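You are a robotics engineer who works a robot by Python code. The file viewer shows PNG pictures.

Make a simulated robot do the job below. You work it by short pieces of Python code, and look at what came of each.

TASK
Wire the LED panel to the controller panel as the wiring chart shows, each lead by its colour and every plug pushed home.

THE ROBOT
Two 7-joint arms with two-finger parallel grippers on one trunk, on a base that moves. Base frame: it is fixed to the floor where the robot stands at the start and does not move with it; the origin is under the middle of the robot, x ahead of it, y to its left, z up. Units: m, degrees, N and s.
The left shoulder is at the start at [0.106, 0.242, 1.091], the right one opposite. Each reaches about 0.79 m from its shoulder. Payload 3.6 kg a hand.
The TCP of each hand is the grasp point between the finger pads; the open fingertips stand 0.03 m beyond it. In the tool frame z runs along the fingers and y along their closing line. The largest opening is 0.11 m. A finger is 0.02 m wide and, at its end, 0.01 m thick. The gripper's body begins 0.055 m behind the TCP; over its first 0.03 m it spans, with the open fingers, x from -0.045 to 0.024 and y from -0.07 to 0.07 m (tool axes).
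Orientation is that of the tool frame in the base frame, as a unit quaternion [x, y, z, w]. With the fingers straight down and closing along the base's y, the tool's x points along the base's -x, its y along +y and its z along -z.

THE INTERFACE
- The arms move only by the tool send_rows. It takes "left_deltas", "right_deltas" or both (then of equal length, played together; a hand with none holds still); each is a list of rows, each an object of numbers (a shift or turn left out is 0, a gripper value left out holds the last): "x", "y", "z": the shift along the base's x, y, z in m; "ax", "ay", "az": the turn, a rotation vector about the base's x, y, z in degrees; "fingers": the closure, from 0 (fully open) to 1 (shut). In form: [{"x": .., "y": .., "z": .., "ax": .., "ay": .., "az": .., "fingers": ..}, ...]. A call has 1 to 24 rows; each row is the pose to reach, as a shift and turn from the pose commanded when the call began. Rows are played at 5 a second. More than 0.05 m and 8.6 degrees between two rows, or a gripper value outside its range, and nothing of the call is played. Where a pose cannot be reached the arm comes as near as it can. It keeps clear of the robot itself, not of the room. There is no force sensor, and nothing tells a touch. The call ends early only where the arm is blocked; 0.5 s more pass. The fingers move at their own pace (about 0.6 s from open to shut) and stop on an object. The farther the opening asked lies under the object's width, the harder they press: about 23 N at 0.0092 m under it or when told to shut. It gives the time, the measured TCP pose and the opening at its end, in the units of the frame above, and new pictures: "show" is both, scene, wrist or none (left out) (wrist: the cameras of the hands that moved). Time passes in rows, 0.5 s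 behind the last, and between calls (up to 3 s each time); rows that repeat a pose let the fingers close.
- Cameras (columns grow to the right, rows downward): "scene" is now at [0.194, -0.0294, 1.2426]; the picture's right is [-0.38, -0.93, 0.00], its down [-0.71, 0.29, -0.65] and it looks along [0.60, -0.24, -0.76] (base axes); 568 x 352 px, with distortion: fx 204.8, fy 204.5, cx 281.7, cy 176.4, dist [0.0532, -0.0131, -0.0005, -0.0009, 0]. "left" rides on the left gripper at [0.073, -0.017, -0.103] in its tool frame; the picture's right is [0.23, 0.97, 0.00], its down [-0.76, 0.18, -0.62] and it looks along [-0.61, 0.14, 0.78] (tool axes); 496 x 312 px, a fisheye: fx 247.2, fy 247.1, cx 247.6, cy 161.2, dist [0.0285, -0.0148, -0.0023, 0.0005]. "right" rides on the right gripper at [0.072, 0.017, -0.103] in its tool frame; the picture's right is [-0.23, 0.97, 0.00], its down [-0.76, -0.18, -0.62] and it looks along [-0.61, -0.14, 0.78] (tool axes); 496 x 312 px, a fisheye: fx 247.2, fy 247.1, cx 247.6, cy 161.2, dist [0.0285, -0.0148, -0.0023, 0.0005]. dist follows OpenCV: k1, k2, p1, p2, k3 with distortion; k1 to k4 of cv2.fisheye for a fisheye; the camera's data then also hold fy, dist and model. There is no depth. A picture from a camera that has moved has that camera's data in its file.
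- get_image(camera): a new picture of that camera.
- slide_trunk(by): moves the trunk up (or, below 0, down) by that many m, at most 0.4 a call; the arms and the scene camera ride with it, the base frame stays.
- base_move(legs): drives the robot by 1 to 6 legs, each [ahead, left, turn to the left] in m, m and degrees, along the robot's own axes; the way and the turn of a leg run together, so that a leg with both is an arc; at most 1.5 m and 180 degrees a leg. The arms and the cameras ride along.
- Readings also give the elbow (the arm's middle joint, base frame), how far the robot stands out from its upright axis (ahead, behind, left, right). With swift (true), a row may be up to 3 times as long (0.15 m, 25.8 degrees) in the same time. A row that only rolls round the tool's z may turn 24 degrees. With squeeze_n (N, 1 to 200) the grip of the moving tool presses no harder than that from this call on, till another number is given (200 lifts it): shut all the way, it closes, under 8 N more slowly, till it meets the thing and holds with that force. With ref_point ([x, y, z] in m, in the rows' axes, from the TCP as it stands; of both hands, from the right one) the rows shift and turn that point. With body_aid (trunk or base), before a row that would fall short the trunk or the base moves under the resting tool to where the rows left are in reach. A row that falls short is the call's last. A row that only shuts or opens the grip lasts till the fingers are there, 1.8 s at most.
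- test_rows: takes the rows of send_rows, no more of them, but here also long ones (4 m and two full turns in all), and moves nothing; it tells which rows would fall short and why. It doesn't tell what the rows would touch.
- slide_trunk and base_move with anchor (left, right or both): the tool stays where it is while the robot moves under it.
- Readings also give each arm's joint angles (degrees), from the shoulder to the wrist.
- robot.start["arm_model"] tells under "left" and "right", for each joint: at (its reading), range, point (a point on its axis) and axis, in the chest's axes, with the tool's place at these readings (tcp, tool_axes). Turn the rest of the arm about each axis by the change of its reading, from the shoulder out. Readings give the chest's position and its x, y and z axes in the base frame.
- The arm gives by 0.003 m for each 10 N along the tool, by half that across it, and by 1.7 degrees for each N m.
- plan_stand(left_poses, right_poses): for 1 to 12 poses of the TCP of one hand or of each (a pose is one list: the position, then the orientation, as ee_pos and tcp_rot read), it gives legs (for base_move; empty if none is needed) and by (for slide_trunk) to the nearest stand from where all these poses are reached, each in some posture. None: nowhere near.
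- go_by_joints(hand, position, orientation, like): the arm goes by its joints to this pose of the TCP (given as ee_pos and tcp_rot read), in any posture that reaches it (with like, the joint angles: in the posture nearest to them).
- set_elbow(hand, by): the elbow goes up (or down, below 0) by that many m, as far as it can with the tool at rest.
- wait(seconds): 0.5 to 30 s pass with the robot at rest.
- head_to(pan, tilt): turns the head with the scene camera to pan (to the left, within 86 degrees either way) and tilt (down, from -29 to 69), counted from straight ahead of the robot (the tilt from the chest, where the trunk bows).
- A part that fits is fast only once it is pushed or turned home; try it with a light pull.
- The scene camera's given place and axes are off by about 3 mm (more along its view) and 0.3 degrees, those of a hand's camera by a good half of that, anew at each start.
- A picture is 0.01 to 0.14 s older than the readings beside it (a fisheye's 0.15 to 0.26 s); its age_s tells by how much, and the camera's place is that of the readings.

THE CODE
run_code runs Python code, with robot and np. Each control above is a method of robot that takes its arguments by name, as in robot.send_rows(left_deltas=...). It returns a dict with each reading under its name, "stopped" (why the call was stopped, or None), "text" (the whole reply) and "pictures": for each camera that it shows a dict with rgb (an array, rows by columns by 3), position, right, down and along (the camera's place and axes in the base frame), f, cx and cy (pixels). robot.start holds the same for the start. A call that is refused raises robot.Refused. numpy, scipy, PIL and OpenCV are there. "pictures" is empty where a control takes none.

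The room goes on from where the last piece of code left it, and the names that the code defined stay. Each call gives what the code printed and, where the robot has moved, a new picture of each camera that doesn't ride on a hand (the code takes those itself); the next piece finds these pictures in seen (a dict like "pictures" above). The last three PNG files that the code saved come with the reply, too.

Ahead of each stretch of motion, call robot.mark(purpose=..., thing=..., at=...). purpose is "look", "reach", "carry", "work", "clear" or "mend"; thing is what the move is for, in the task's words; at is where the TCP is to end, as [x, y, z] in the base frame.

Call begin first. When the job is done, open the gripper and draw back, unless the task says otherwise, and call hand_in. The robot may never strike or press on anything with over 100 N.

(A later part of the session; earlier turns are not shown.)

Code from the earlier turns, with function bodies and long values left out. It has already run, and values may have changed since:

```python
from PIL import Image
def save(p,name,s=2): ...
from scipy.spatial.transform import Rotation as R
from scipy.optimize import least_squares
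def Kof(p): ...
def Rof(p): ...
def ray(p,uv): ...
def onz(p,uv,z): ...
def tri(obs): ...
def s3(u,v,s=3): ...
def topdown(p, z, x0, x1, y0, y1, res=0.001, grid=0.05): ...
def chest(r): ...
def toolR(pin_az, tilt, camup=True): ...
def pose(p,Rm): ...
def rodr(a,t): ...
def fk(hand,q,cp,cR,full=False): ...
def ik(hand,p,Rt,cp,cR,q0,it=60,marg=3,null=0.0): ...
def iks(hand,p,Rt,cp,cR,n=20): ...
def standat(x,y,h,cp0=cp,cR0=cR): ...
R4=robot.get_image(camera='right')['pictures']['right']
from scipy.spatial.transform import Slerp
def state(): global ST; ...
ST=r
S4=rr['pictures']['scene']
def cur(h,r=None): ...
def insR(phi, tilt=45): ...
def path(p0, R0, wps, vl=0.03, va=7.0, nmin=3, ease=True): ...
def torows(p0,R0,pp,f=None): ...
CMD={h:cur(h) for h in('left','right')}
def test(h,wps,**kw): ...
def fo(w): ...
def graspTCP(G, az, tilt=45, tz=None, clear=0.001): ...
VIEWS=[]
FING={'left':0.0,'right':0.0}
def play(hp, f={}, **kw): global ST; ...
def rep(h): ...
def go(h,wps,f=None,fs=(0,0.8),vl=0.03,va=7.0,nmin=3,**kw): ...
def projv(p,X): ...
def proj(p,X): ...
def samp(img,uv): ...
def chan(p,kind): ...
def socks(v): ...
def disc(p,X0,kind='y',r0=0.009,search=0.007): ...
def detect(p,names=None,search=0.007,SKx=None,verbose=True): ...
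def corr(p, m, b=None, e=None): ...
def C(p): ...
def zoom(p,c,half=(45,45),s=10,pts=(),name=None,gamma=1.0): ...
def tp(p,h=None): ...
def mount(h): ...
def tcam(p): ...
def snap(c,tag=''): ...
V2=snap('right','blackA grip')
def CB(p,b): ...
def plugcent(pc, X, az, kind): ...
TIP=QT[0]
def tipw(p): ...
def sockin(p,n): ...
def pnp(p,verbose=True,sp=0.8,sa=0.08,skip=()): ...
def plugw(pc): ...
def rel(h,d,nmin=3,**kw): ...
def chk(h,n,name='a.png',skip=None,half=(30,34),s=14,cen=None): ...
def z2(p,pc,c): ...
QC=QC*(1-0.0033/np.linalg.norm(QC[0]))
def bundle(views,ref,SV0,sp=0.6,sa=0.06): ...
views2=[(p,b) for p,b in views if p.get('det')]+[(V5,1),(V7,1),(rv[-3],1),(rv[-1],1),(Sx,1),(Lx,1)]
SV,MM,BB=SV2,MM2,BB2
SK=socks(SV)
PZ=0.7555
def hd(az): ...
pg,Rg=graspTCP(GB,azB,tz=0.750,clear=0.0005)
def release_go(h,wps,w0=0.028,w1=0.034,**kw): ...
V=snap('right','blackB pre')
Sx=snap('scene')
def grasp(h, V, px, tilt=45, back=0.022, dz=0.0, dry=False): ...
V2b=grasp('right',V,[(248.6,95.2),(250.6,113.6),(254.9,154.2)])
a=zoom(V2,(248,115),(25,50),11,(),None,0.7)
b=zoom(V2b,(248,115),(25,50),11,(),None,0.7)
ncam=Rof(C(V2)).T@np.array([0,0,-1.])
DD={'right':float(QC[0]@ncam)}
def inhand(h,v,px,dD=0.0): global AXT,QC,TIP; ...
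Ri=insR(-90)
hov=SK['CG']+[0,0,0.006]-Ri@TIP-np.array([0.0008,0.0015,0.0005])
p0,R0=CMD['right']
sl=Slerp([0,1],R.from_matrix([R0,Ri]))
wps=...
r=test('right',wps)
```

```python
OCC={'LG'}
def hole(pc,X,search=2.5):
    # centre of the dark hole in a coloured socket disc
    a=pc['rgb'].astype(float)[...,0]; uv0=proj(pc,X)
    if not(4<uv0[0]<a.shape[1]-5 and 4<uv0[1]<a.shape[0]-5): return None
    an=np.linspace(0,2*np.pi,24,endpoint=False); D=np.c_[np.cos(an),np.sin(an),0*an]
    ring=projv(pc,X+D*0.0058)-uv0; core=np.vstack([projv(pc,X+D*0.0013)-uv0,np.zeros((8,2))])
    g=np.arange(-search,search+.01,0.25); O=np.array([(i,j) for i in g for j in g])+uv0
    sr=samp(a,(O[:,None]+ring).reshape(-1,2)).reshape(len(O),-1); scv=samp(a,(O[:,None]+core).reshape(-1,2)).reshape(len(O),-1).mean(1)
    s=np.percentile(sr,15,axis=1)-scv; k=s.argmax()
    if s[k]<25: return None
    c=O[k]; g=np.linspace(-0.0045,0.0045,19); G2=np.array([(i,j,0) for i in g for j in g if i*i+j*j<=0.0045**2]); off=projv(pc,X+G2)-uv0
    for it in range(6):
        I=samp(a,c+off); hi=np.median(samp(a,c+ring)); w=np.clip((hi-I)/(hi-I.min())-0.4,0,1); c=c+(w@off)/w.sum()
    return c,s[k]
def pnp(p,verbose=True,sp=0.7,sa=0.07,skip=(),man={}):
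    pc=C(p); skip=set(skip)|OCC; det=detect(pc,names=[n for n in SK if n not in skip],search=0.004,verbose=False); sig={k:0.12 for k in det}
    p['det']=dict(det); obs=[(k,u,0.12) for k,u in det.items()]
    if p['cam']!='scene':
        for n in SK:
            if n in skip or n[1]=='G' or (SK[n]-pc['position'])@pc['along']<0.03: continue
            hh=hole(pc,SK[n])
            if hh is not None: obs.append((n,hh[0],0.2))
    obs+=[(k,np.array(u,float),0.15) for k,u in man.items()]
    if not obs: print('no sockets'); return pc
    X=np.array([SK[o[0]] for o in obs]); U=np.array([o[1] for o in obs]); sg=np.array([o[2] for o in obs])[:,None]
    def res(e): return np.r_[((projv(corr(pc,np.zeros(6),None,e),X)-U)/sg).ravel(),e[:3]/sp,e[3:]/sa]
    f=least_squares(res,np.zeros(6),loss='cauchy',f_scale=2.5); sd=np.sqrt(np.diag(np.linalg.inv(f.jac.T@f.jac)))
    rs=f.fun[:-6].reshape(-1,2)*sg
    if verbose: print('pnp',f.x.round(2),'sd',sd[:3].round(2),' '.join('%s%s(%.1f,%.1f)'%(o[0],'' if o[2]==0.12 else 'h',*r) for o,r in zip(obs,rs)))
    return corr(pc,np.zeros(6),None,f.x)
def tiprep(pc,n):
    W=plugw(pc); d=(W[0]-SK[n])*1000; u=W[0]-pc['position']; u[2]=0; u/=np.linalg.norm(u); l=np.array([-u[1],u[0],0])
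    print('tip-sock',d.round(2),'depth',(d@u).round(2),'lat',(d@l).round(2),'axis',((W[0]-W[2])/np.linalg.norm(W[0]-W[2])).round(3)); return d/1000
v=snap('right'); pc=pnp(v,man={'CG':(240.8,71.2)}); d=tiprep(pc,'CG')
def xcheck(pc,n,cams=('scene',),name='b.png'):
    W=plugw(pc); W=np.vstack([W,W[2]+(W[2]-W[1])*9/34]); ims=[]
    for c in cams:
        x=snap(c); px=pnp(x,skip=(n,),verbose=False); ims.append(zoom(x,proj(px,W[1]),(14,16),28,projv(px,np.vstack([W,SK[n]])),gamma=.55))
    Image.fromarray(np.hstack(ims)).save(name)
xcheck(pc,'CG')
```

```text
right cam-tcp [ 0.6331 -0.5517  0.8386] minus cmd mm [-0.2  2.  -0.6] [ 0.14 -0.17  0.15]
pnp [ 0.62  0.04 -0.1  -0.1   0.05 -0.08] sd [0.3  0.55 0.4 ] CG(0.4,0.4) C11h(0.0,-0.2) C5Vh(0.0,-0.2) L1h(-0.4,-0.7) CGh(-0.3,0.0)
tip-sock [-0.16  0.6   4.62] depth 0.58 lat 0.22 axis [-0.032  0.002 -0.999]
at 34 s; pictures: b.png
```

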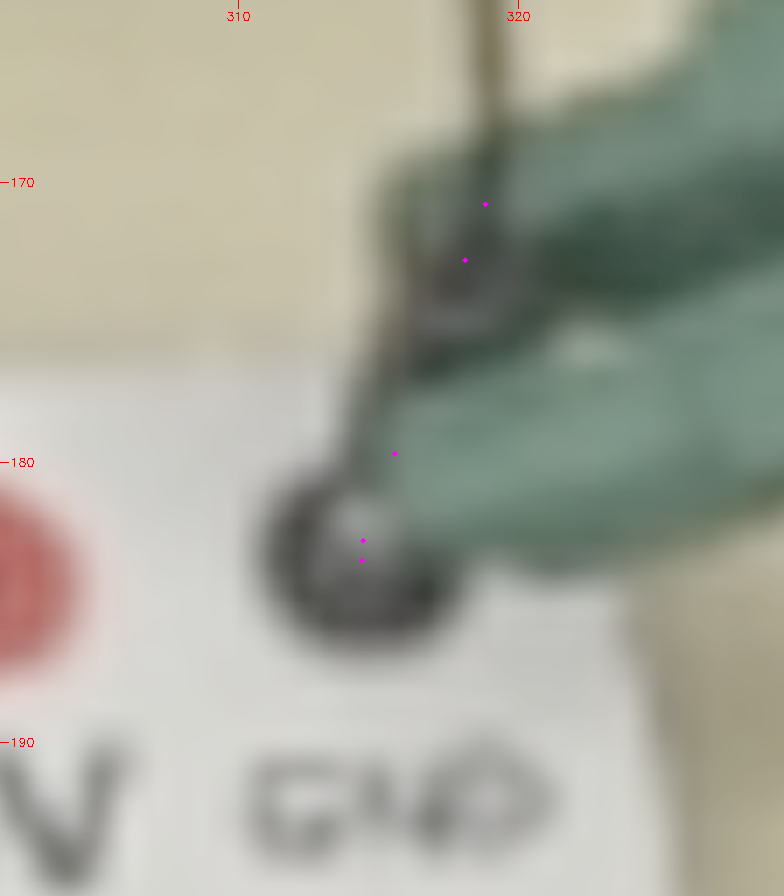

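```python
def chk(h,n,name='a.png',skip=None,man={},half=(30,34),s=14):
    v=snap(h); pc=pnp(v,skip=(n,) if skip is None else skip,man=man); d=tiprep(pc,n); W=plugw(pc)
    zoom(v,proj(pc,W[1])+[0,-8],half,s,projv(pc,np.vstack([SK[n],W])),name,0.6); return v,pc,d
robot.mark(purpose="work",thing="push the black plug home in the controller's GND",at=[float(x) for x in CMD['right'][0]+[0,0,-0.022]])
rel('right',[0.0001,-0.0004,-0.009],nmin=4)
v,pc,d=chk('right','CG')
```

```text
right t 35.4 pos [ 0.6332 -0.5534  0.8302] err mm [-0.2  0.6 -0. ] rot err [0.   0.07 0.03] open 0.0092 q [42.1, 54.6, -49.4, 134.9, 97.1, -71.1, -8.7] elbow [0.4914, -0.9353, 0.9266] chest [0.3589, -0.4562, 1.0953]
right cam-tcp [ 0.6337 -0.5527  0.8303] minus cmd mm [0.3 1.3 0.1] [-0.02  0.1   0.1 ]
pnp [ 0.48  0.16  1.2   0.06 -0.02 -0.04] sd [0.48 0.64 0.46] L2h(-0.3,0.3) L1h(0.2,-0.1)
tip-sock [ 0.03 -0.28 -2.04] depth -0.27 lat -0.06 axis [-0.036  0.002 -0.999]
at 35 s; pictures: scene, a.png
```

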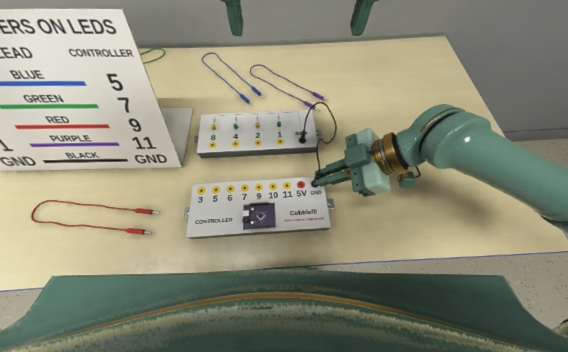

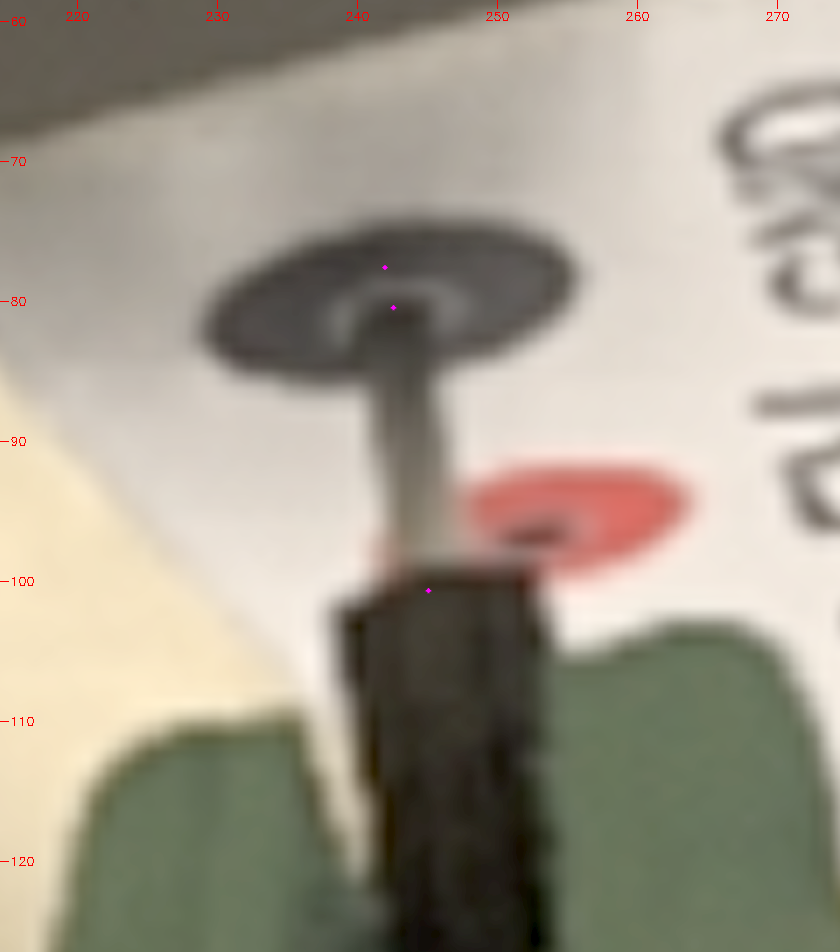

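```python
def push_pull(h,n,dz,pull=0.0055):
    rel(h,[0,0,-dz],nmin=6); va=snap(h); pa=pnp(va,skip=(n,)); tiprep(pa,n); za=(tcam(va)[0][2]+ST[h+'_ee_pos'][2])/2
    rel(h,[0,0,pull],nmin=3); vb=snap(h); pb=pnp(vb,skip=(n,)); tiprep(pb,n); zb=(tcam(vb)[0][2]+ST[h+'_ee_pos'][2])/2
    print('rise in the pull, mm',round((zb-za)*1000,2))
    c=proj(pa,plugw(pa)[1])
    Image.fromarray(np.hstack([zoom(va,c,(24,24),16,(),None,0.5),zoom(vb,c,(24,24),16,(),None,0.5)])).save('a.png'); return vb
v=push_pull('right','CG',0.018)
```

```text
right t 36.8 pos [ 0.6329 -0.5534  0.8147] err mm [-0.5  0.6  2.5] rot err [ 0.51 -0.14  0.12] open 0.0092 q [39.6, 54.4, -49.5, 133.4, 95.5, -68.9, -12.2] elbow [0.4827, -0.9349, 0.9203] chest [0.3569, -0.4541, 1.0954]
right cam-tcp [ 0.6325 -0.5543  0.8172] minus cmd mm [-0.9 -0.2  4.9] [ 0.65 -0.19  0.03]
pnp [-0.4  -0.11 -1.1  -0.04  0.02  0.03] sd [0.46 0.63 0.41] L2h(0.1,-0.0) L1h(-0.1,-0.0)
tip-sock [ -2.    -1.62 -17.37] depth -1.83 lat 1.82 axis [-0.031  0.012 -0.999]
right t 37.7 pos [ 0.633 -0.553  0.815] err mm [-0.4  1.  -2.7] rot err [-0.03  0.04  0.11] open 0.0092 q [40.2, 54.3, -49.8, 133.7, 95.4, -69.7, -11.0] elbow [0.4867, -0.9349, 0.9199] chest [0.357, -0.454, 1.095]
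right cam-tcp [ 0.633  -0.5524  0.8173] minus cmd mm [-0.4  1.7 -0.4] [0.11 0.08 0.1 ]
pnp [ 0.76 -0.54 -0.58 -0.03  0.01 -0.04] sd [0.53 0.72 0.39] L1h(-0.1,-0.0)
tip-sock [ -0.38  -0.61 -16.78] depth -0.65 lat 0.32 axis [-0.036  0.003 -0.999]
rise in the pull, mm 0.23
at 38 s; pictures: scene, a.png
```

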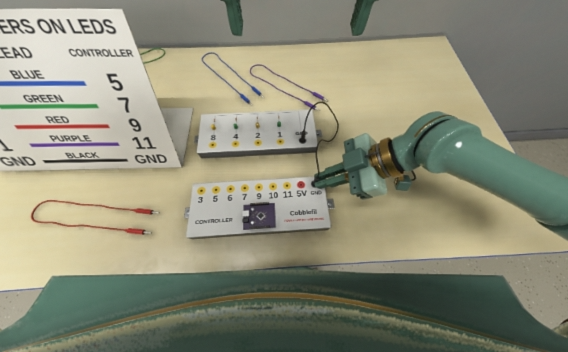

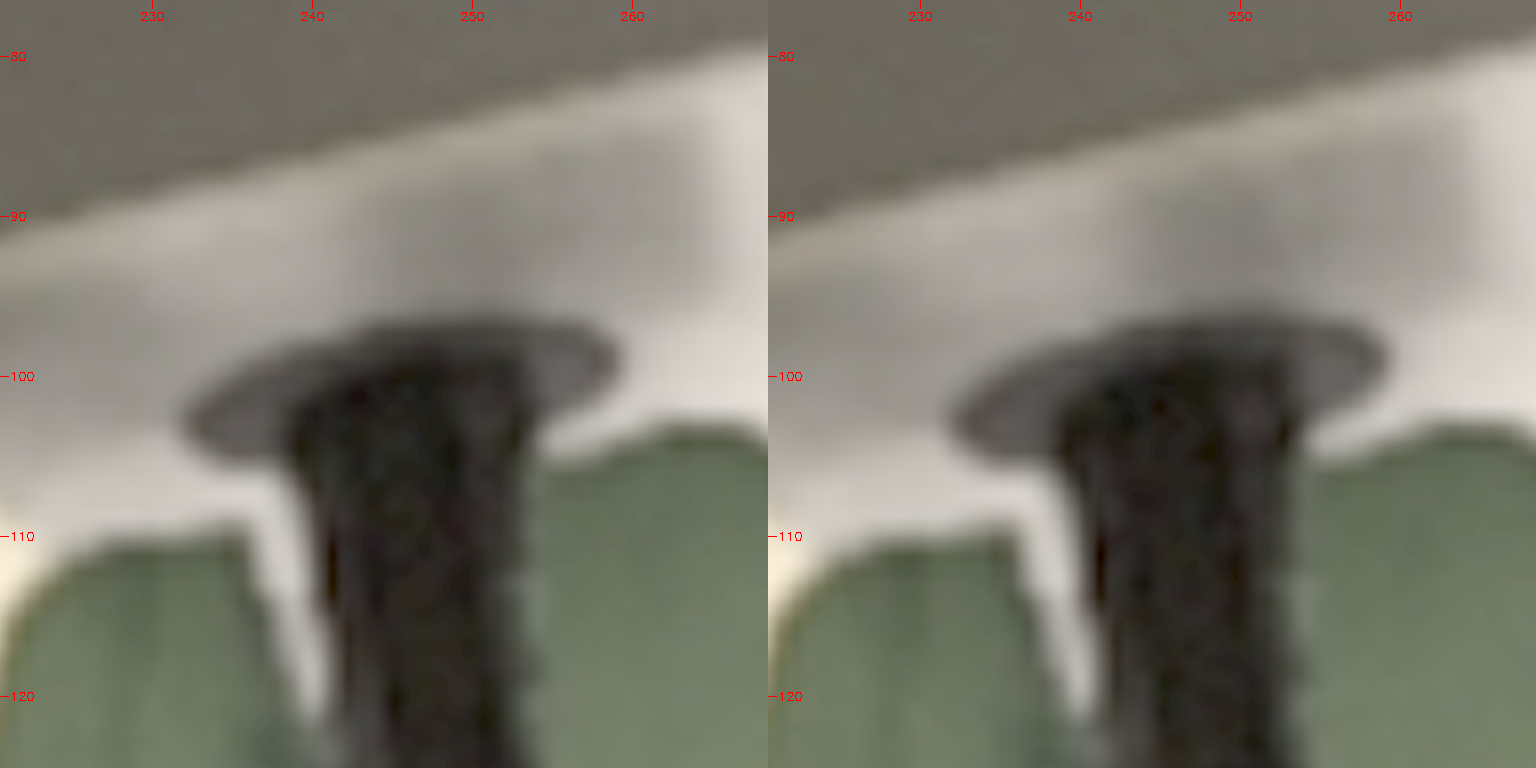

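```python
OCC.add('CG')
print('wall corner',onz(C(R4),s3(140,528),0), onz(C(R4),s3(0,335),0))
Sc=C(S4)
PL={}
for nm,a,b in [('purA',(917,308),(944,324)),('purB',(940,280),(968,297)),('bluA',(724,285),(746,307)),('bluB',(758,263),(780,285)),('redA',(412,633),(454,636)),('redB',(387,693),(430,697))]:
    p=onz(Sc,[s3(*a),s3(*b)],PZ); d=p[1]-p[0]; az=np.degrees(np.arctan2(d[1],d[0])); PL[nm]=((p[0]+p[1])/2-hd(az)*0.005,az); print(nm,p.round(4).tolist(),az)
TIP0=np.array([0.021,0,0.053])
def hovpose(n,phi,hgt=0.006,tilt=45,tip=None):
    Ri=insR(phi,tilt); return SK[n]+[0,0,hgt]-Ri@(TIP0 if tip is None else tip),Ri
def simpath(h,q,poses,c1,c2,p0,R0,names=None,verbose=True):
    worst=0
    for i,(p,Rm) in enumerate(poses):
        pp=path(p0,R0,[(p,Rm)],vl=0.04,va=8,ease=False); em=0
        for a,b in pp: q,e=ik(h,a,b,c1,c2,q,it=14,null=0.15); em=max(em,e)
        o=fk(h,q,c1,c2,True); worst=max(worst,em)
        if verbose: print('  ',names[i] if names else i,'err',round(em,4),round(e,4),q.round(0),'elbow',o[2][3].round(2),'d',np.linalg.norm(o[2][5]-o[2][1]).round(3))
        p0,R0=p,Rm
    return worst,q
def up(pr,dz): return pr[0]+[0,0,dz],pr[1]
for st in[(0.30,-0.68,-22),(0.32,-0.66,-30)]:
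    c1,c2=standat(*st); q=np.array(ST['left_joint angles']); p0,R0=fk('left',q,c1,c2); print(st,'shoulder',fk('left',q,c1,c2,True)[2][1],p0)
    g=lambda n:graspTCP(PL[n][0],PL[n][1])
    seq=[('purA',g('purA')),('L1',hovpose('L1',115)),('purB',g('purB')),('C11',hovpose('C11',85)),('redA',g('redA')),('L2',hovpose('L2',125)),('redB',g('redB')),('C9',hovpose('C9',100))]
    simpath('left',q,[s[1] for s in seq],c1,c2,p0,R0,[s[0] for s in seq])
```

```text
wall corner [ 1.3148 -2.6455  0.    ] [ 0.6576 -2.7146  0.    ]
purA [[0.9004, -0.5226, 0.7555], [0.8806, -0.5477, 0.7555]] -128.18089610396942
purB [[0.9364, -0.5468, 0.7555], [0.9144, -0.5731, 0.7555]] -129.93246164822656
bluA [[0.9276, -0.333, 0.7555], [0.9, -0.3565, 0.7555]] -139.64808027974254
bluB [[0.9572, -0.3647, 0.7555], [0.9286, -0.3881, 0.7555]] -140.79213635692685
redA [[0.5765, -0.1318, 0.7555], [0.5742, -0.1627, 0.7555]] -94.34493331777004
redB [[0.5329, -0.1276, 0.7555], [0.5299, -0.1581, 0.7555]] -95.61919234226603
(0.3, -0.68, -22) shoulder [ 0.4889 -0.4955  1.0913] [ 0.675  -0.8502  1.1125]
   purA err 0.0001 0.0001 [ 79.  61. -85.  67. 160. -99.  98.] elbow [ 0.73 -0.32  1.02] d 0.533
   L1 err 0.0001 0.0 [  85.  122. -107.  133.  131.  -31.  -59.] elbow [ 0.47 -0.19  1.13] d 0.293
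   purB err 0.0001 0.0001 [  72.   49.  -65.   51.  155. -115.  106.] elbow [ 0.75 -0.37  0.98] d 0.566
   C11 err 0.0 0.0 [  73.  126. -105.  139.  146.  -47.  -90.] elbow [ 0.46 -0.19  1.17] d 0.268
   redA err 0.2005 0.2005 [ 142.  144. -106.  103.  161. -161. -169.] elbow [ 0.4  -0.24  0.94] d 0.421
   L2 err 0.4493 0.223 [  54.   73. -144.  141.    3. -161. -169.] elbow [ 0.65 -0.24  0.99] d 0.256
   redB err 0.218 0.0001 [ -23.   96.  -90.   64. -109. -108.   14.] elbow [ 0.61 -0.21  1.1 ] d 0.539
   C9 err 0.0003 0.0 [  16.  129.  -89.  133. -135.  -47. -168.] elbow [ 0.58 -0.25  1.26] d 0.295
(0.32, -0.66, -30) shoulder [ 0.5327 -0.5036  1.0913] [ 0.6677 -0.8807  1.1125]
   purA err 0.0001 0.0 [ 78.  77. -91.  81. 161. -87.  93.] elbow [ 0.76 -0.29  1.05] d 0.494
   L1 err 0.0001 0.0 [  95.  140. -117.  138.  126.  -39.  -58.] elbow [ 0.45 -0.2   1.11] d 0.272
   purB err 0.0001 0.0 [  61.   66.  -61.   70.  155. -102.  104.] elbow [ 0.77 -0.33  1.  ] d 0.526
   C11 err 0.0034 0.0034 [  84.  143. -119.  141.  141.  -54.  -90.] elbow [ 0.45 -0.21  1.16] d 0.256
   redA err 0.2277 0.2277 [ 131.  144. -106.   99.  161. -161. -169.] elbow [ 0.46 -0.22  0.98] d 0.435
   L2 err 0.4363 0.165 [  41.  100. -144.  117.  -70. -112. -169.] elbow [ 0.66 -0.22  1.11] d 0.362
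   redB err 0.0001 0.0001 [ -24.   86. -108.   62.  -90. -119.    9.] elbow [ 0.65 -0.22  1.06] d 0.543
   C9 err 0.0003 0.0 [  35.  132. -115.  134. -144.  -46. -169.] elbow [ 0.59 -0.25  1.26] d 0.289
at 38 s; pictures: none, as the robot has not moved
```

```python
p0,R0=CMD['right']; back=p0-R0[:,2]*0.035+np.array([0,-0.008,0.003])
Rp=R.from_rotvec(np.radians(-25)*np.array([1,0,0])).as_matrix()@R0; print(Rp[:,2])
wps=[(back,R0),(np.array([0.64,-0.72,0.95]),Rp)]
r=test('right',wps)
def leg_to(x,y,hdg):
    x0,y0,h0=ST['robot x, y, heading']; th=np.radians(hdg-h0); d=rodr([0,0,1],-np.radians(h0)-th/2)@np.array([x-x0,y-y0,0])/np.sinc(th/2/np.pi)
    return [float(d[0]),float(d[1]),float(hdg-h0)]
def resync():
    for h in('left','right'):
        v=robot.get_image(camera=h)['pictures'][h]; v=dict(v); v['cam']=h; a,b=tcam(v); p,Rm=cur(h); CMD[h]=((a+p)/2,R.from_matrix([b,Rm]).mean().as_matrix())
if 'every row' in r['text']:
    robot.mark(purpose="clear",thing="black lead",at=[0.64,-0.72,0.95])
    release_go('right',wps,w1=0.04)
    Sx=snap('scene'); save(Sx,'b.png',3)
    robot.mark(purpose="reach",thing="purple lead (stand for it)",at=[0.905,-0.52,0.78])
    ST=robot.base_move(legs=[leg_to(0.30,-0.68,-22)]); print(ST['text'])
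    ST=robot.head_to(pan=55,tilt=52); resync()
    Sx=snap('scene'); save(Sx,'a.png',3)
```

```text
[ 0.      0.342  -0.9397]
10 rows: every row is in reach
right t 40.4 pos [ 0.6408 -0.7198  0.9496] err mm [ 0.8  0.2 -0.4] rot err [ 0.36 -0.03  0.16] open 0.0404 q [66.8, 79.6, -41.5, 136.3, 138.5, -103.8, -2.0] elbow [0.4558, -1.0013, 1.0616] chest [0.357, -0.4542, 1.0952]
t: 42.6
left_ee_pos: [0.6791, -0.8521, 1.1128]
left_tcp_rot: [0.185, 0.983, 0.001, 0.0]
left_opening: 0.1101
left_joint angles: [142.3, 9.6, -94.4, 93.9, 163.2, -109.7, 118.2]
left_elbow: [0.7252, -0.5672, 1.2833]
right_ee_pos: [0.5444, -1.0684, 0.9507]
right_tcp_rot: [-0.553, 0.814, 0.099, 0.146]
right_opening: 0.0404
right_joint angles: [66.8, 79.6, -41.5, 136.3, 138.5, -103.9, -1.9]
right_elbow: [0.27, -1.2606, 1.0651]
trunk travel left (down, up): [-0.209, 0.554]
robot x, y, heading: [0.3001, -0.6846, -21.2]
stands out: [0.47, 0.328, 0.32, 0.616]
chest position: [0.3825, -0.7173, 1.096]
chest axes: [[0.9036, -0.3541, -0.2411], [0.3648, 0.9311, -0.0002], [0.2246, -0.0878, 0.9705]]
head pan, tilt: [-0.1, 65.9]
at 44 s; pictures: scene, b.png, a.png
```

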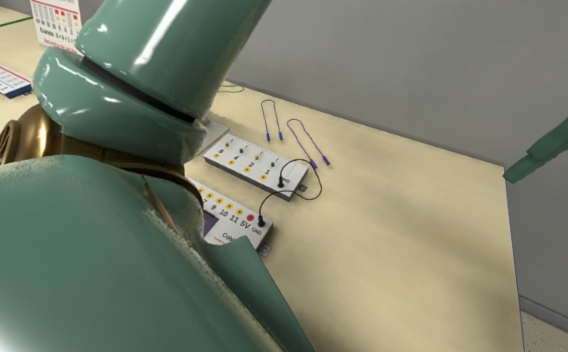

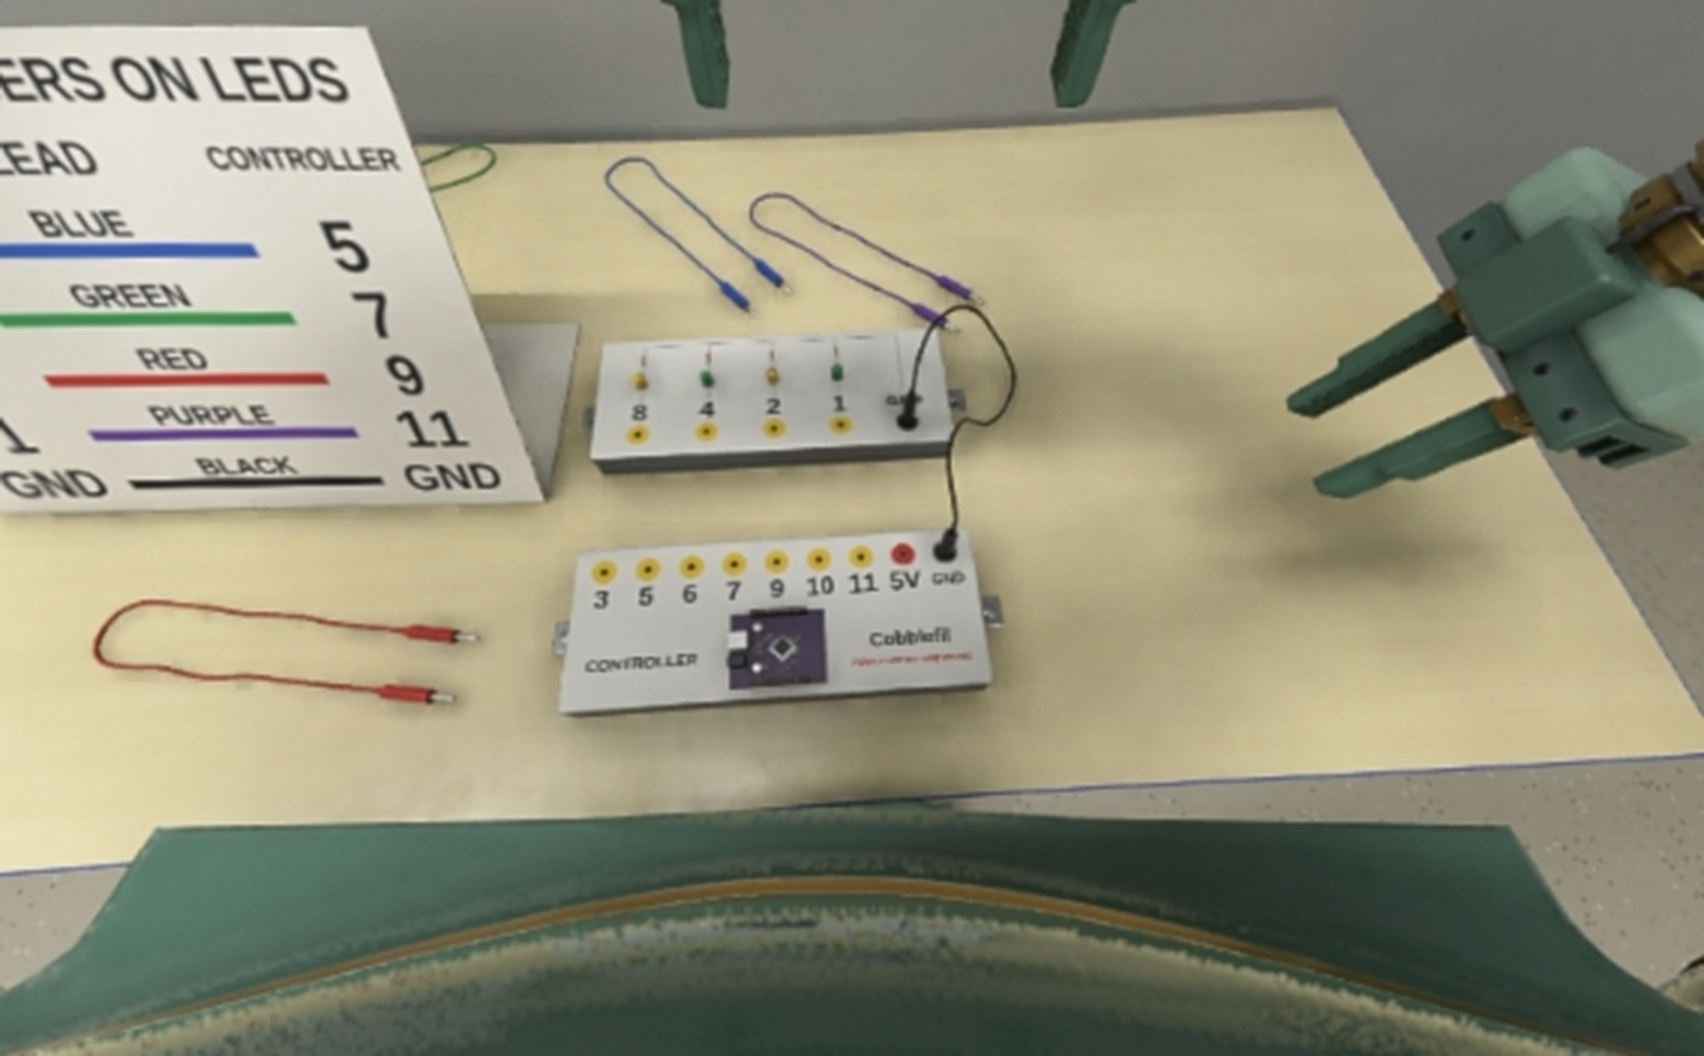

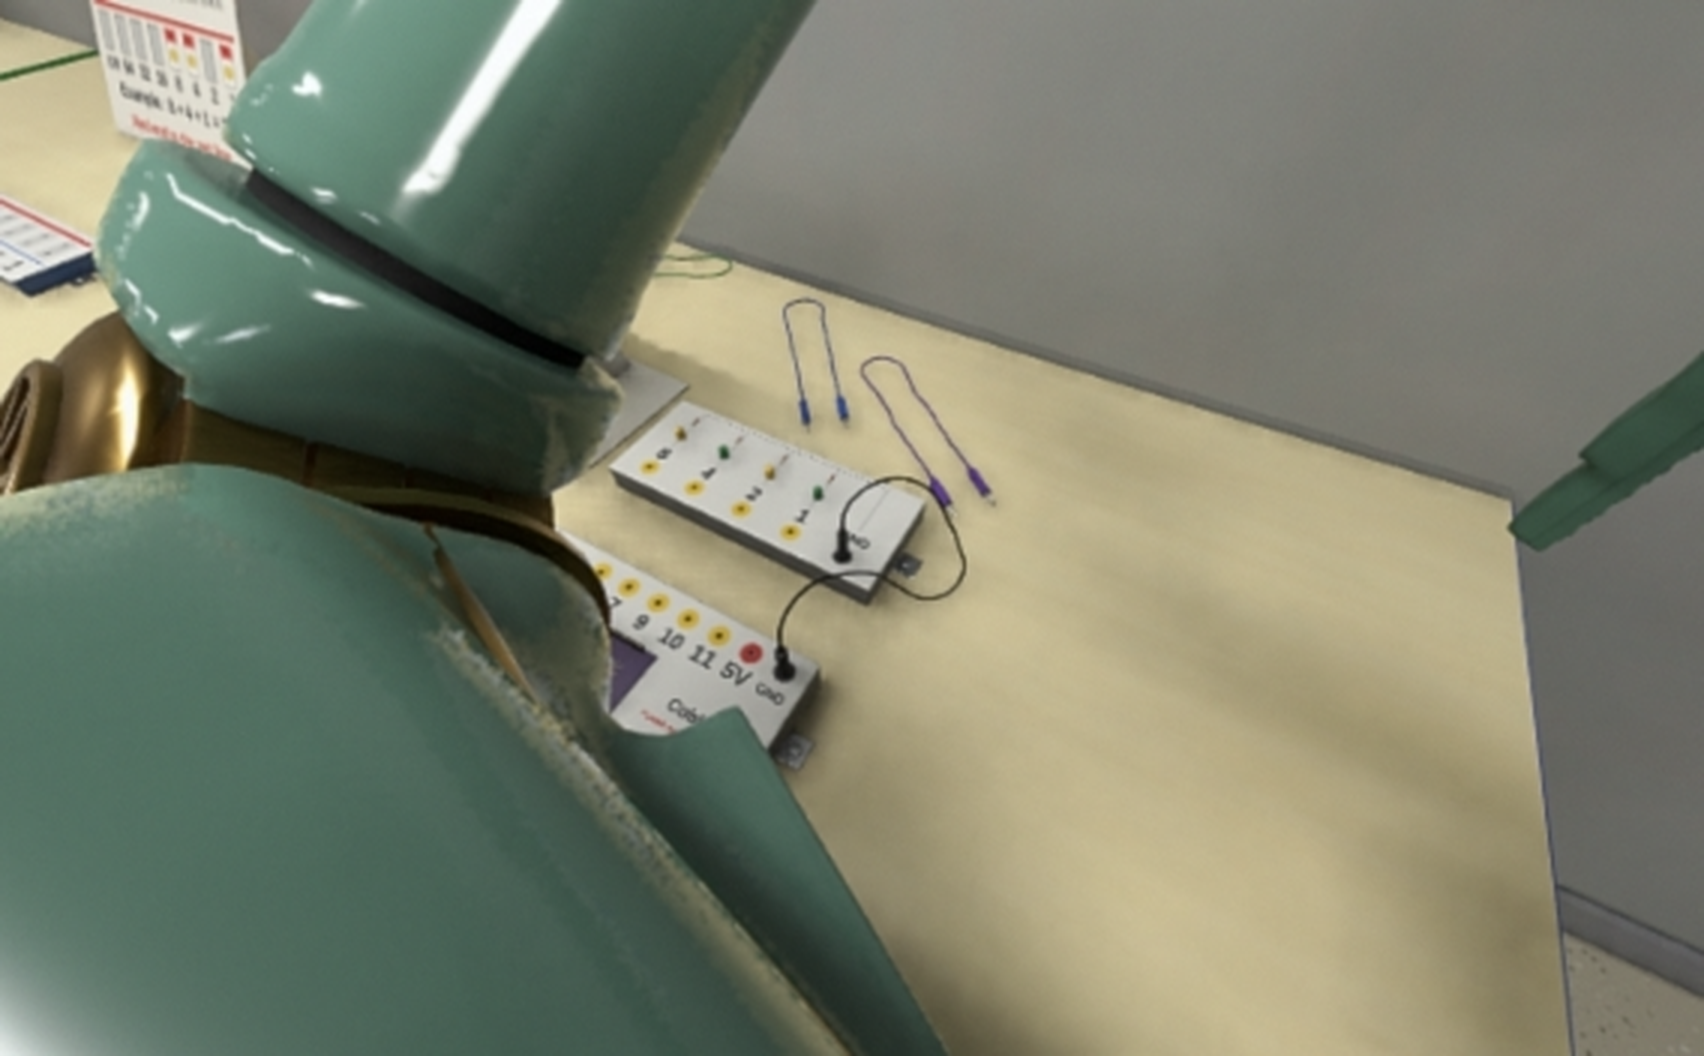

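```python
ps=pnp(Sx,sp=3,sa=0.3)
for nm,a,b in [('purA',(935,480),(947,506)),('purB',(973,469),(988,494)),('bluA',(804,401),(806,423)),('bluB',(840,397),(844,420))]:
    p=onz(ps,[s3(*a),s3(*b)],PZ); d=p[1]-p[0]; az=np.degrees(np.arctan2(d[1],d[0])); print(nm,p.round(4).tolist(),az)
def rolls(R0,R1,sgn=None):
    # orientation path: tool z swings the short way, roll is spread evenly; sgn picks the roll's sense
    z0,z1=R0[:,2],R1[:,2]; ax=np.cross(z0,z1); an=np.arctan2(np.linalg.norm(ax),z0@z1); ax=ax/max(np.linalg.norm(ax),1e-9)
    D=(rodr(ax,an)@R0).T@R1; th=np.arctan2(D[1,0],D[0,0])
    if sgn is not None and np.sign(th)!=sgn: th+=sgn*2*np.pi
    print('swing',round(np.degrees(an)),'roll',round(np.degrees(th)))
    return lambda s: rodr(ax,an*s)@R0@rodr([0,0,1],th*s)
def sim(h,wps,**kw):
    c1,c2=chest(ST); q=np.array(ST[h+'_joint angles']); pp=path(*CMD[h],wps,**kw); out=[]
    for i,(a,b) in enumerate(pp):
        q,e=ik(h,a,b,c1,c2,q,it=14,null=0.1); o=fk(h,q,c1,c2,True)
        if i%4==3 or i==len(pp)-1 or e>0.002: print(i,round(e,4),q.round(0),'elb',o[2][3].round(2),'wr',o[2][5].round(2),'tcp',a.round(3))
pg,Rg=graspTCP(PL['purA'][0],-127); p0,R0=CMD['left']; f=rolls(R0,Rg)
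wps=[(np.array([0.82,-0.68,1.04]),f(0.45)),(np.array([0.905,-0.535,0.92]),f(0.9)),(pg+[0,0,0.045],Rg)]
sim('left',wps); r=test('left',wps)
```

```text
pnp [-0.24  0.53  0.86 -0.12 -0.03 -0.04] sd [1.34 1.18 1.58] C7(0.0,0.0) C9(-0.0,0.0) C10(-0.1,0.0) C11(-0.0,-0.0) C5V(0.0,-0.0) L8(-0.0,0.0) L4(0.0,-0.0) L2(0.0,0.0) L1(0.0,-0.0)
purA [[0.9043, -0.5217, 0.7555], [0.8793, -0.5491, 0.7555]] -132.33410987515495
purB [[0.9409, -0.5479, 0.7555], [0.9172, -0.5768, 0.7555]] -129.29539431216617
bluA [[0.9298, -0.3324, 0.7555], [0.9003, -0.3566, 0.7555]] -140.70256940925037
bluB [[0.9595, -0.3637, 0.7555], [0.9287, -0.3899, 0.7555]] -139.61757685199157
swing 45 roll -74
3 0.0 [ 129.   28.  -86.  102.  158. -115.  129.] elb [ 0.77 -0.48  1.22] wr [ 0.76 -0.77  1.28] tcp [ 0.74  -0.784  1.091]
7 0.0 [ 122.   48.  -88.  105.  154. -109.  125.] elb [ 0.77 -0.38  1.16] wr [ 0.84 -0.65  1.23] tcp [ 0.808 -0.698  1.05 ]
11 0.0 [ 113.   62.  -90.   95.  159. -109.  118.] elb [ 0.74 -0.32  1.12] wr [ 0.93 -0.53  1.16] tcp [ 0.87  -0.603  0.994]
15 0.0003 [  87.   66.  -72.   80.  161. -114.  119.] elb [ 0.72 -0.3   1.06] wr [ 0.98 -0.43  1.06] tcp [ 0.905 -0.534  0.916]
19 0.0002 [  74.   64.  -71.   72.  158. -107.  110.] elb [ 0.72 -0.3   1.02] wr [ 0.98 -0.41  0.96] tcp [ 0.902 -0.52   0.824]
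20 rows: every row is in reach
at 44 s; pictures: scene
```

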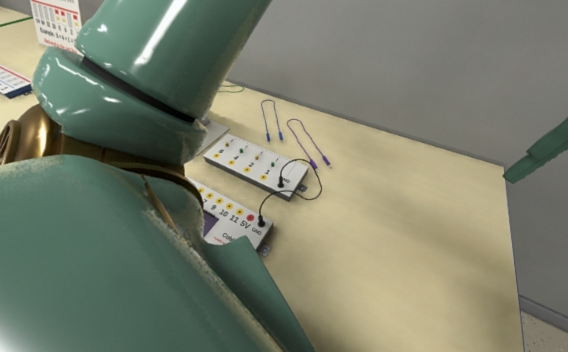

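```python
pg,Rg=graspTCP(PL['purA'][0]+[0.002,0,0],-129); f=rolls(R0,Rg)
wps=[(np.array([0.82,-0.68,1.04]),f(0.45)),(np.array([0.905,-0.535,0.92]),f(0.9)),(pg+[0,0,0.045],Rg)]
robot.mark(purpose="reach",thing="purple lead's first plug",at=[float(x) for x in pg])
go('left',wps,f=fo(0.032),vl=0.035)
def pre(h):
    V=snap(h,'pre'); Sx=snap('scene'); save(V,'c.png',3); zoom(V,(245,140),(65,50),10,(),'a.png',0.7); return V
V=pre('left')
```

```text
swing 45 roll -72
left t 48.4 pos [ 0.9046 -0.5192  0.8229] err mm [ 0.1  1.  -1.4] rot err [ 0.05 -0.15  0.06] open 0.032 q [85.0, 63.1, -87.7, 69.7, 163.4, -103.4, 103.2] elbow [0.7315, -0.31, 1.0406] chest [0.3812, -0.7175, 1.0985]
left cam-tcp [ 0.9034 -0.5192  0.8239] minus cmd mm [-1.1  1.  -0.4] [-0.06 -0.14  0.01]
at 48 s; pictures: scene, c.png, a.png
```

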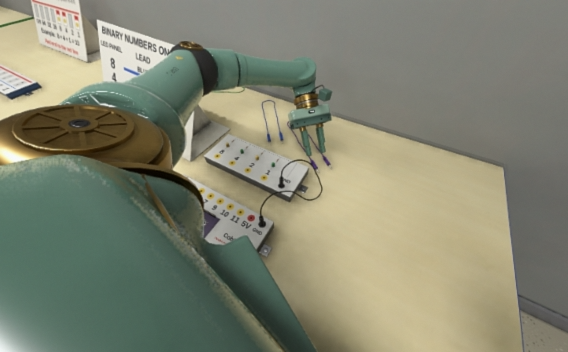

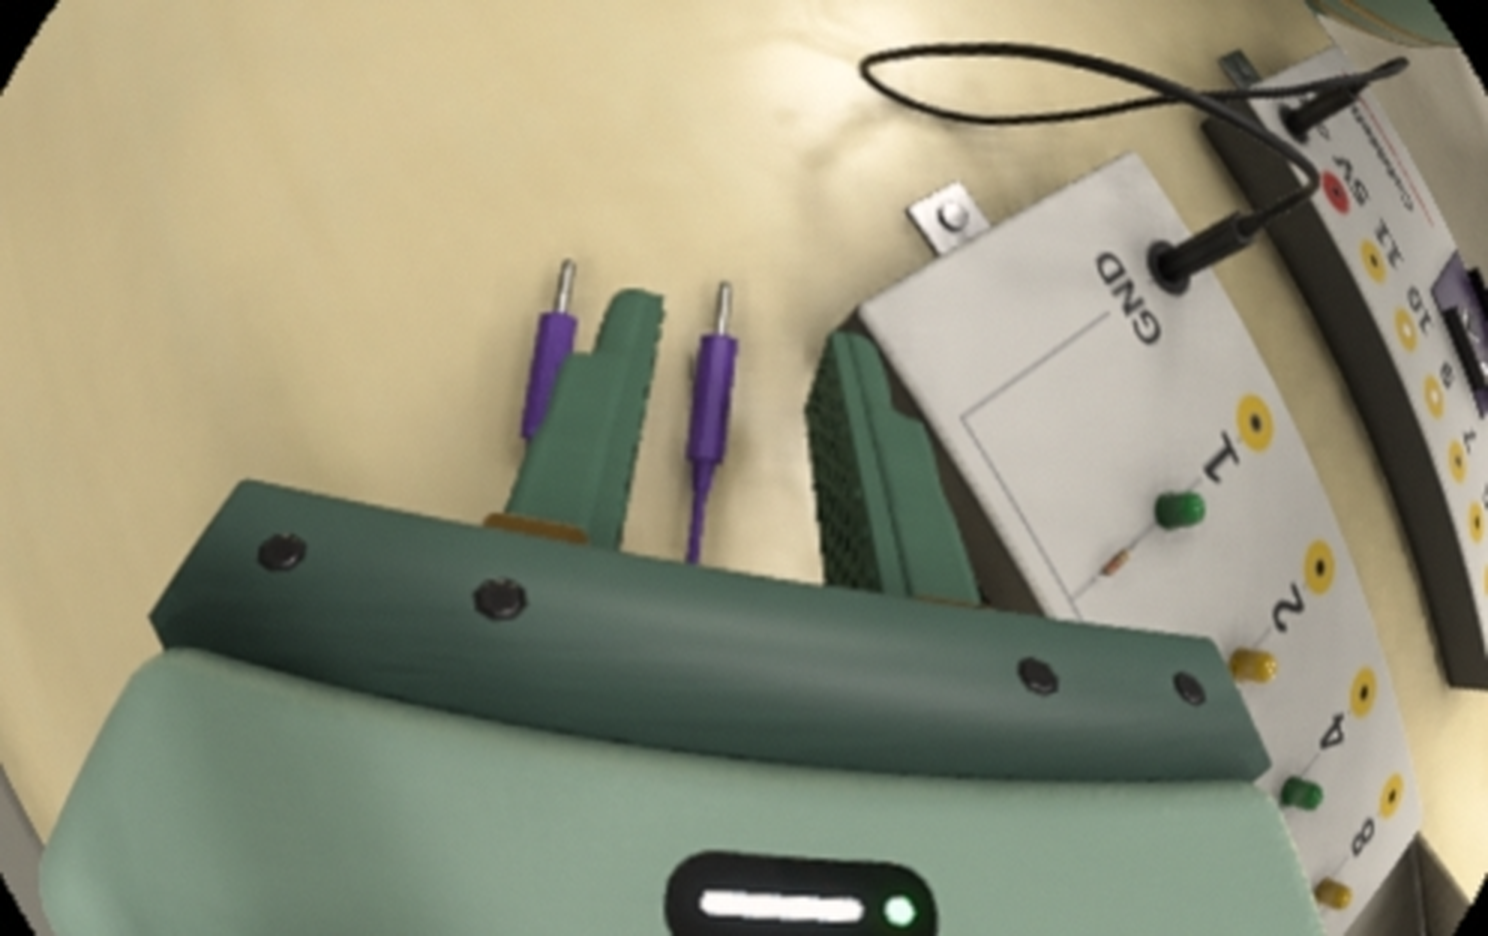

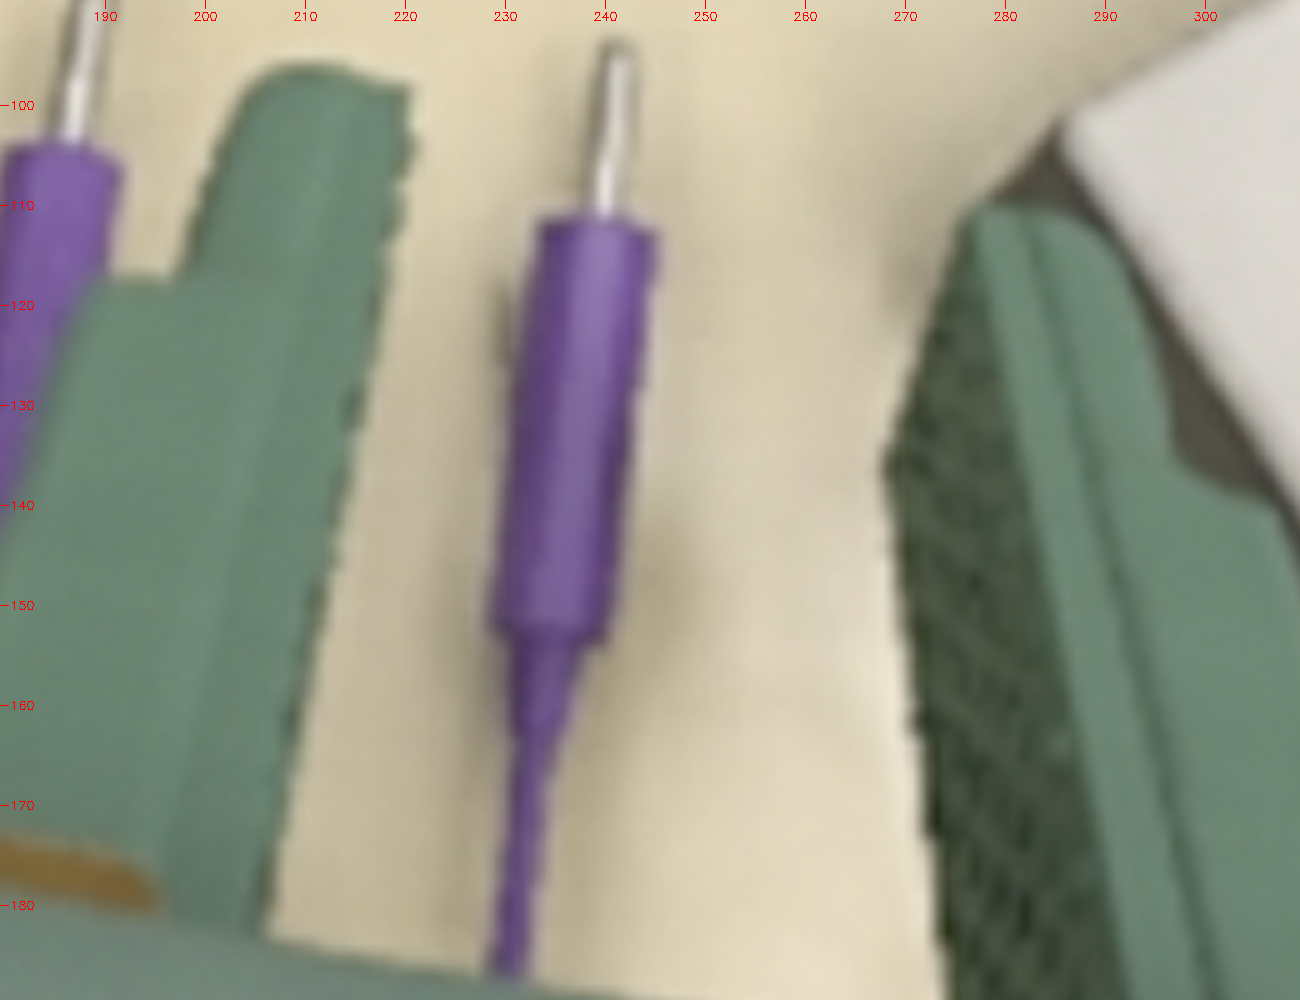

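```python
pnp(V,sp=2,sa=0.15); pnp(Sx,verbose=False,sp=2,sa=.2)
views2+=[(V,2),(Sx,2)]
SV,MM,BB,EE=bundle(views2,1,SV); SK=socks(SV)
def fingcheck(p,px):
    pc=C(p); a,b=tcam(p); o=b.T@(pc['position']-a); r=ray(pc,px)@b; X=o+r*((0.029-o[2])/r[:,2])[:,None]; print((X*1000).round(1),'mid y',(X[:,1].mean()*1000).round(2))
fingcheck([p for p in VIEWS if p['tag']=='blackB pre'][0],[(216.3,114),(275,101)]); fingcheck(V,[(220.4,98.3),(277,110.5)])
grasp('left',V,[(241.7,93.5),(239.6,112.2),(234.4,153.2)],dry=True)
```

```text
pnp [ 2.51  0.43 -1.16 -0.14  0.3   0.05] sd [0.23 0.29 0.39] C6(0.1,-0.0) C10(0.1,0.0) C11(0.1,0.0) C5V(0.1,-0.1) L8(0.1,-0.0) L4(0.0,0.1) L2(0.0,0.1) L1(-0.0,0.0) C7h(-0.3,-0.0) C11h(-0.2,0.1) C5Vh(-0.2,0.0) L8h(-0.2,-0.2) L4h(-0.2,-0.1) L2h(-0.2,0.0) L1h(-0.2,-0.0)
rms 0.5676338791212782 sv [0.6244984997521457, -0.40241007427749326, 0.07163153767881833, 0.03193480426617527, 0.7438259352660738, -0.3940650048223765, 0.07131133929190339, 0.055847161369560964, 0.7823074458795796, 0.7823992030149138] sd [0.46 0.85 0.99 0.6  0.52 0.86 1.03 1.06 0.56 0.11]
M [[ 1.56 -1.33  8.04  0.03  0.12 -0.08]
 [ 2.34  3.4   0.71 -0.03 -0.04  0.02]
 [-0.65  0.41 -0.99 -0.18  0.14 -0.03]] sd [[0.95 0.83 0.93 0.07 0.06 0.06]
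 [0.93 0.76 0.8  0.07 0.05 0.06]
 [0.81 0.63 0.53 0.05 0.06 0.04]] B {0: array([ 0.9593, -0.5448,  0.0337]), 2: array([ 0.8266, -0.2107,  0.0134]), 1: None}
[[-0.05 -0.05 -0.25  0.    0.01 -0.01]
 [ 0.13 -0.19  0.03  0.03 -0.06 -0.01]
 [-0.31  0.26  0.35 -0.05 -0.02  0.  ]
 [ 0.22 -0.02 -0.33 -0.    0.    0.  ]
 [ 0.23 -0.18 -0.03 -0.02  0.01 -0.01]
 [ 0.01  0.18 -0.03 -0.01  0.01  0.01]
 [ 0.25  0.37  0.16  0.03 -0.03 -0.  ]
 [ 0.04  0.21  0.28  0.03 -0.01  0.01]
 [-0.34 -0.55 -0.03  0.01  0.05  0.04]
 [ 0.87 -0.64 -0.41  0.05 -0.    0.01]
 [ 0.04  0.    0.06  0.    0.01  0.01]
 [ 0.24  0.21 -0.1   0.03 -0.03 -0.  ]
 [-0.11  0.31  0.62  0.04 -0.02 -0.01]
 [-0.3   0.31 -0.08 -0.13  0.2   0.01]
 [-1.24  0.23  0.76  0.   -0.04 -0.05]
 [ 0.15 -0.26 -0.72  0.08 -0.08  0.02]
 [-0.04 -0.    0.01 -0.01  0.    0.02]
 [-0.05 -0.28 -0.43 -0.03  0.01 -0.04]
 [ 0.32 -0.03  0.1  -0.03  0.07  0.02]
 [-0.31  0.03  0.09 -0.    0.01 -0.  ]]
[[  9.1 -17.6  29. ]
 [  9.6  18.6  29. ]] mid y 0.5
[[  8.7 -16.2  29. ]
 [  8.4  18.4  29. ]] mid y 1.1
[[ 0.8697 -0.562   0.7555]
 [ 0.8793 -0.5485  0.7555]
 [ 0.8994 -0.5211  0.7555]] [0.0165 0.034 ] az -126.12917619789377
pg [ 0.9014 -0.52    0.7788] from [ 0.9045 -0.5202  0.8243]
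at 48 s; pictures: none, as the robot has not moved
```

```python
Vg=grasp('left',V,[(241.7,93.5),(239.6,112.2),(234.4,153.2)],back=0.023)
```

```text
[[ 0.8697 -0.562   0.7555]
 [ 0.8793 -0.5485  0.7555]
 [ 0.8994 -0.5211  0.7555]] [0.0165 0.034 ] az -126.12917619789377
pg [ 0.902  -0.5192  0.7788] from [ 0.9045 -0.5202  0.8243]
left t 50.2 pos [ 0.9013 -0.5189  0.7784] err mm [-0.7  0.3 -0.4] rot err [-0.01  0.01  0.2 ] open 0.0091 q [79.0, 61.6, -87.1, 66.9, 160.9, -96.7, 97.5] elbow [0.7293, -0.3137, 1.0251] chest [0.3811, -0.7177, 1.0985]
left cam-tcp [ 0.9014 -0.5184  0.7779] minus cmd mm [-0.6  0.8 -0.9] [ 0.01 -0.04  0.07]
at 50 s; pictures: scene, a.png
```

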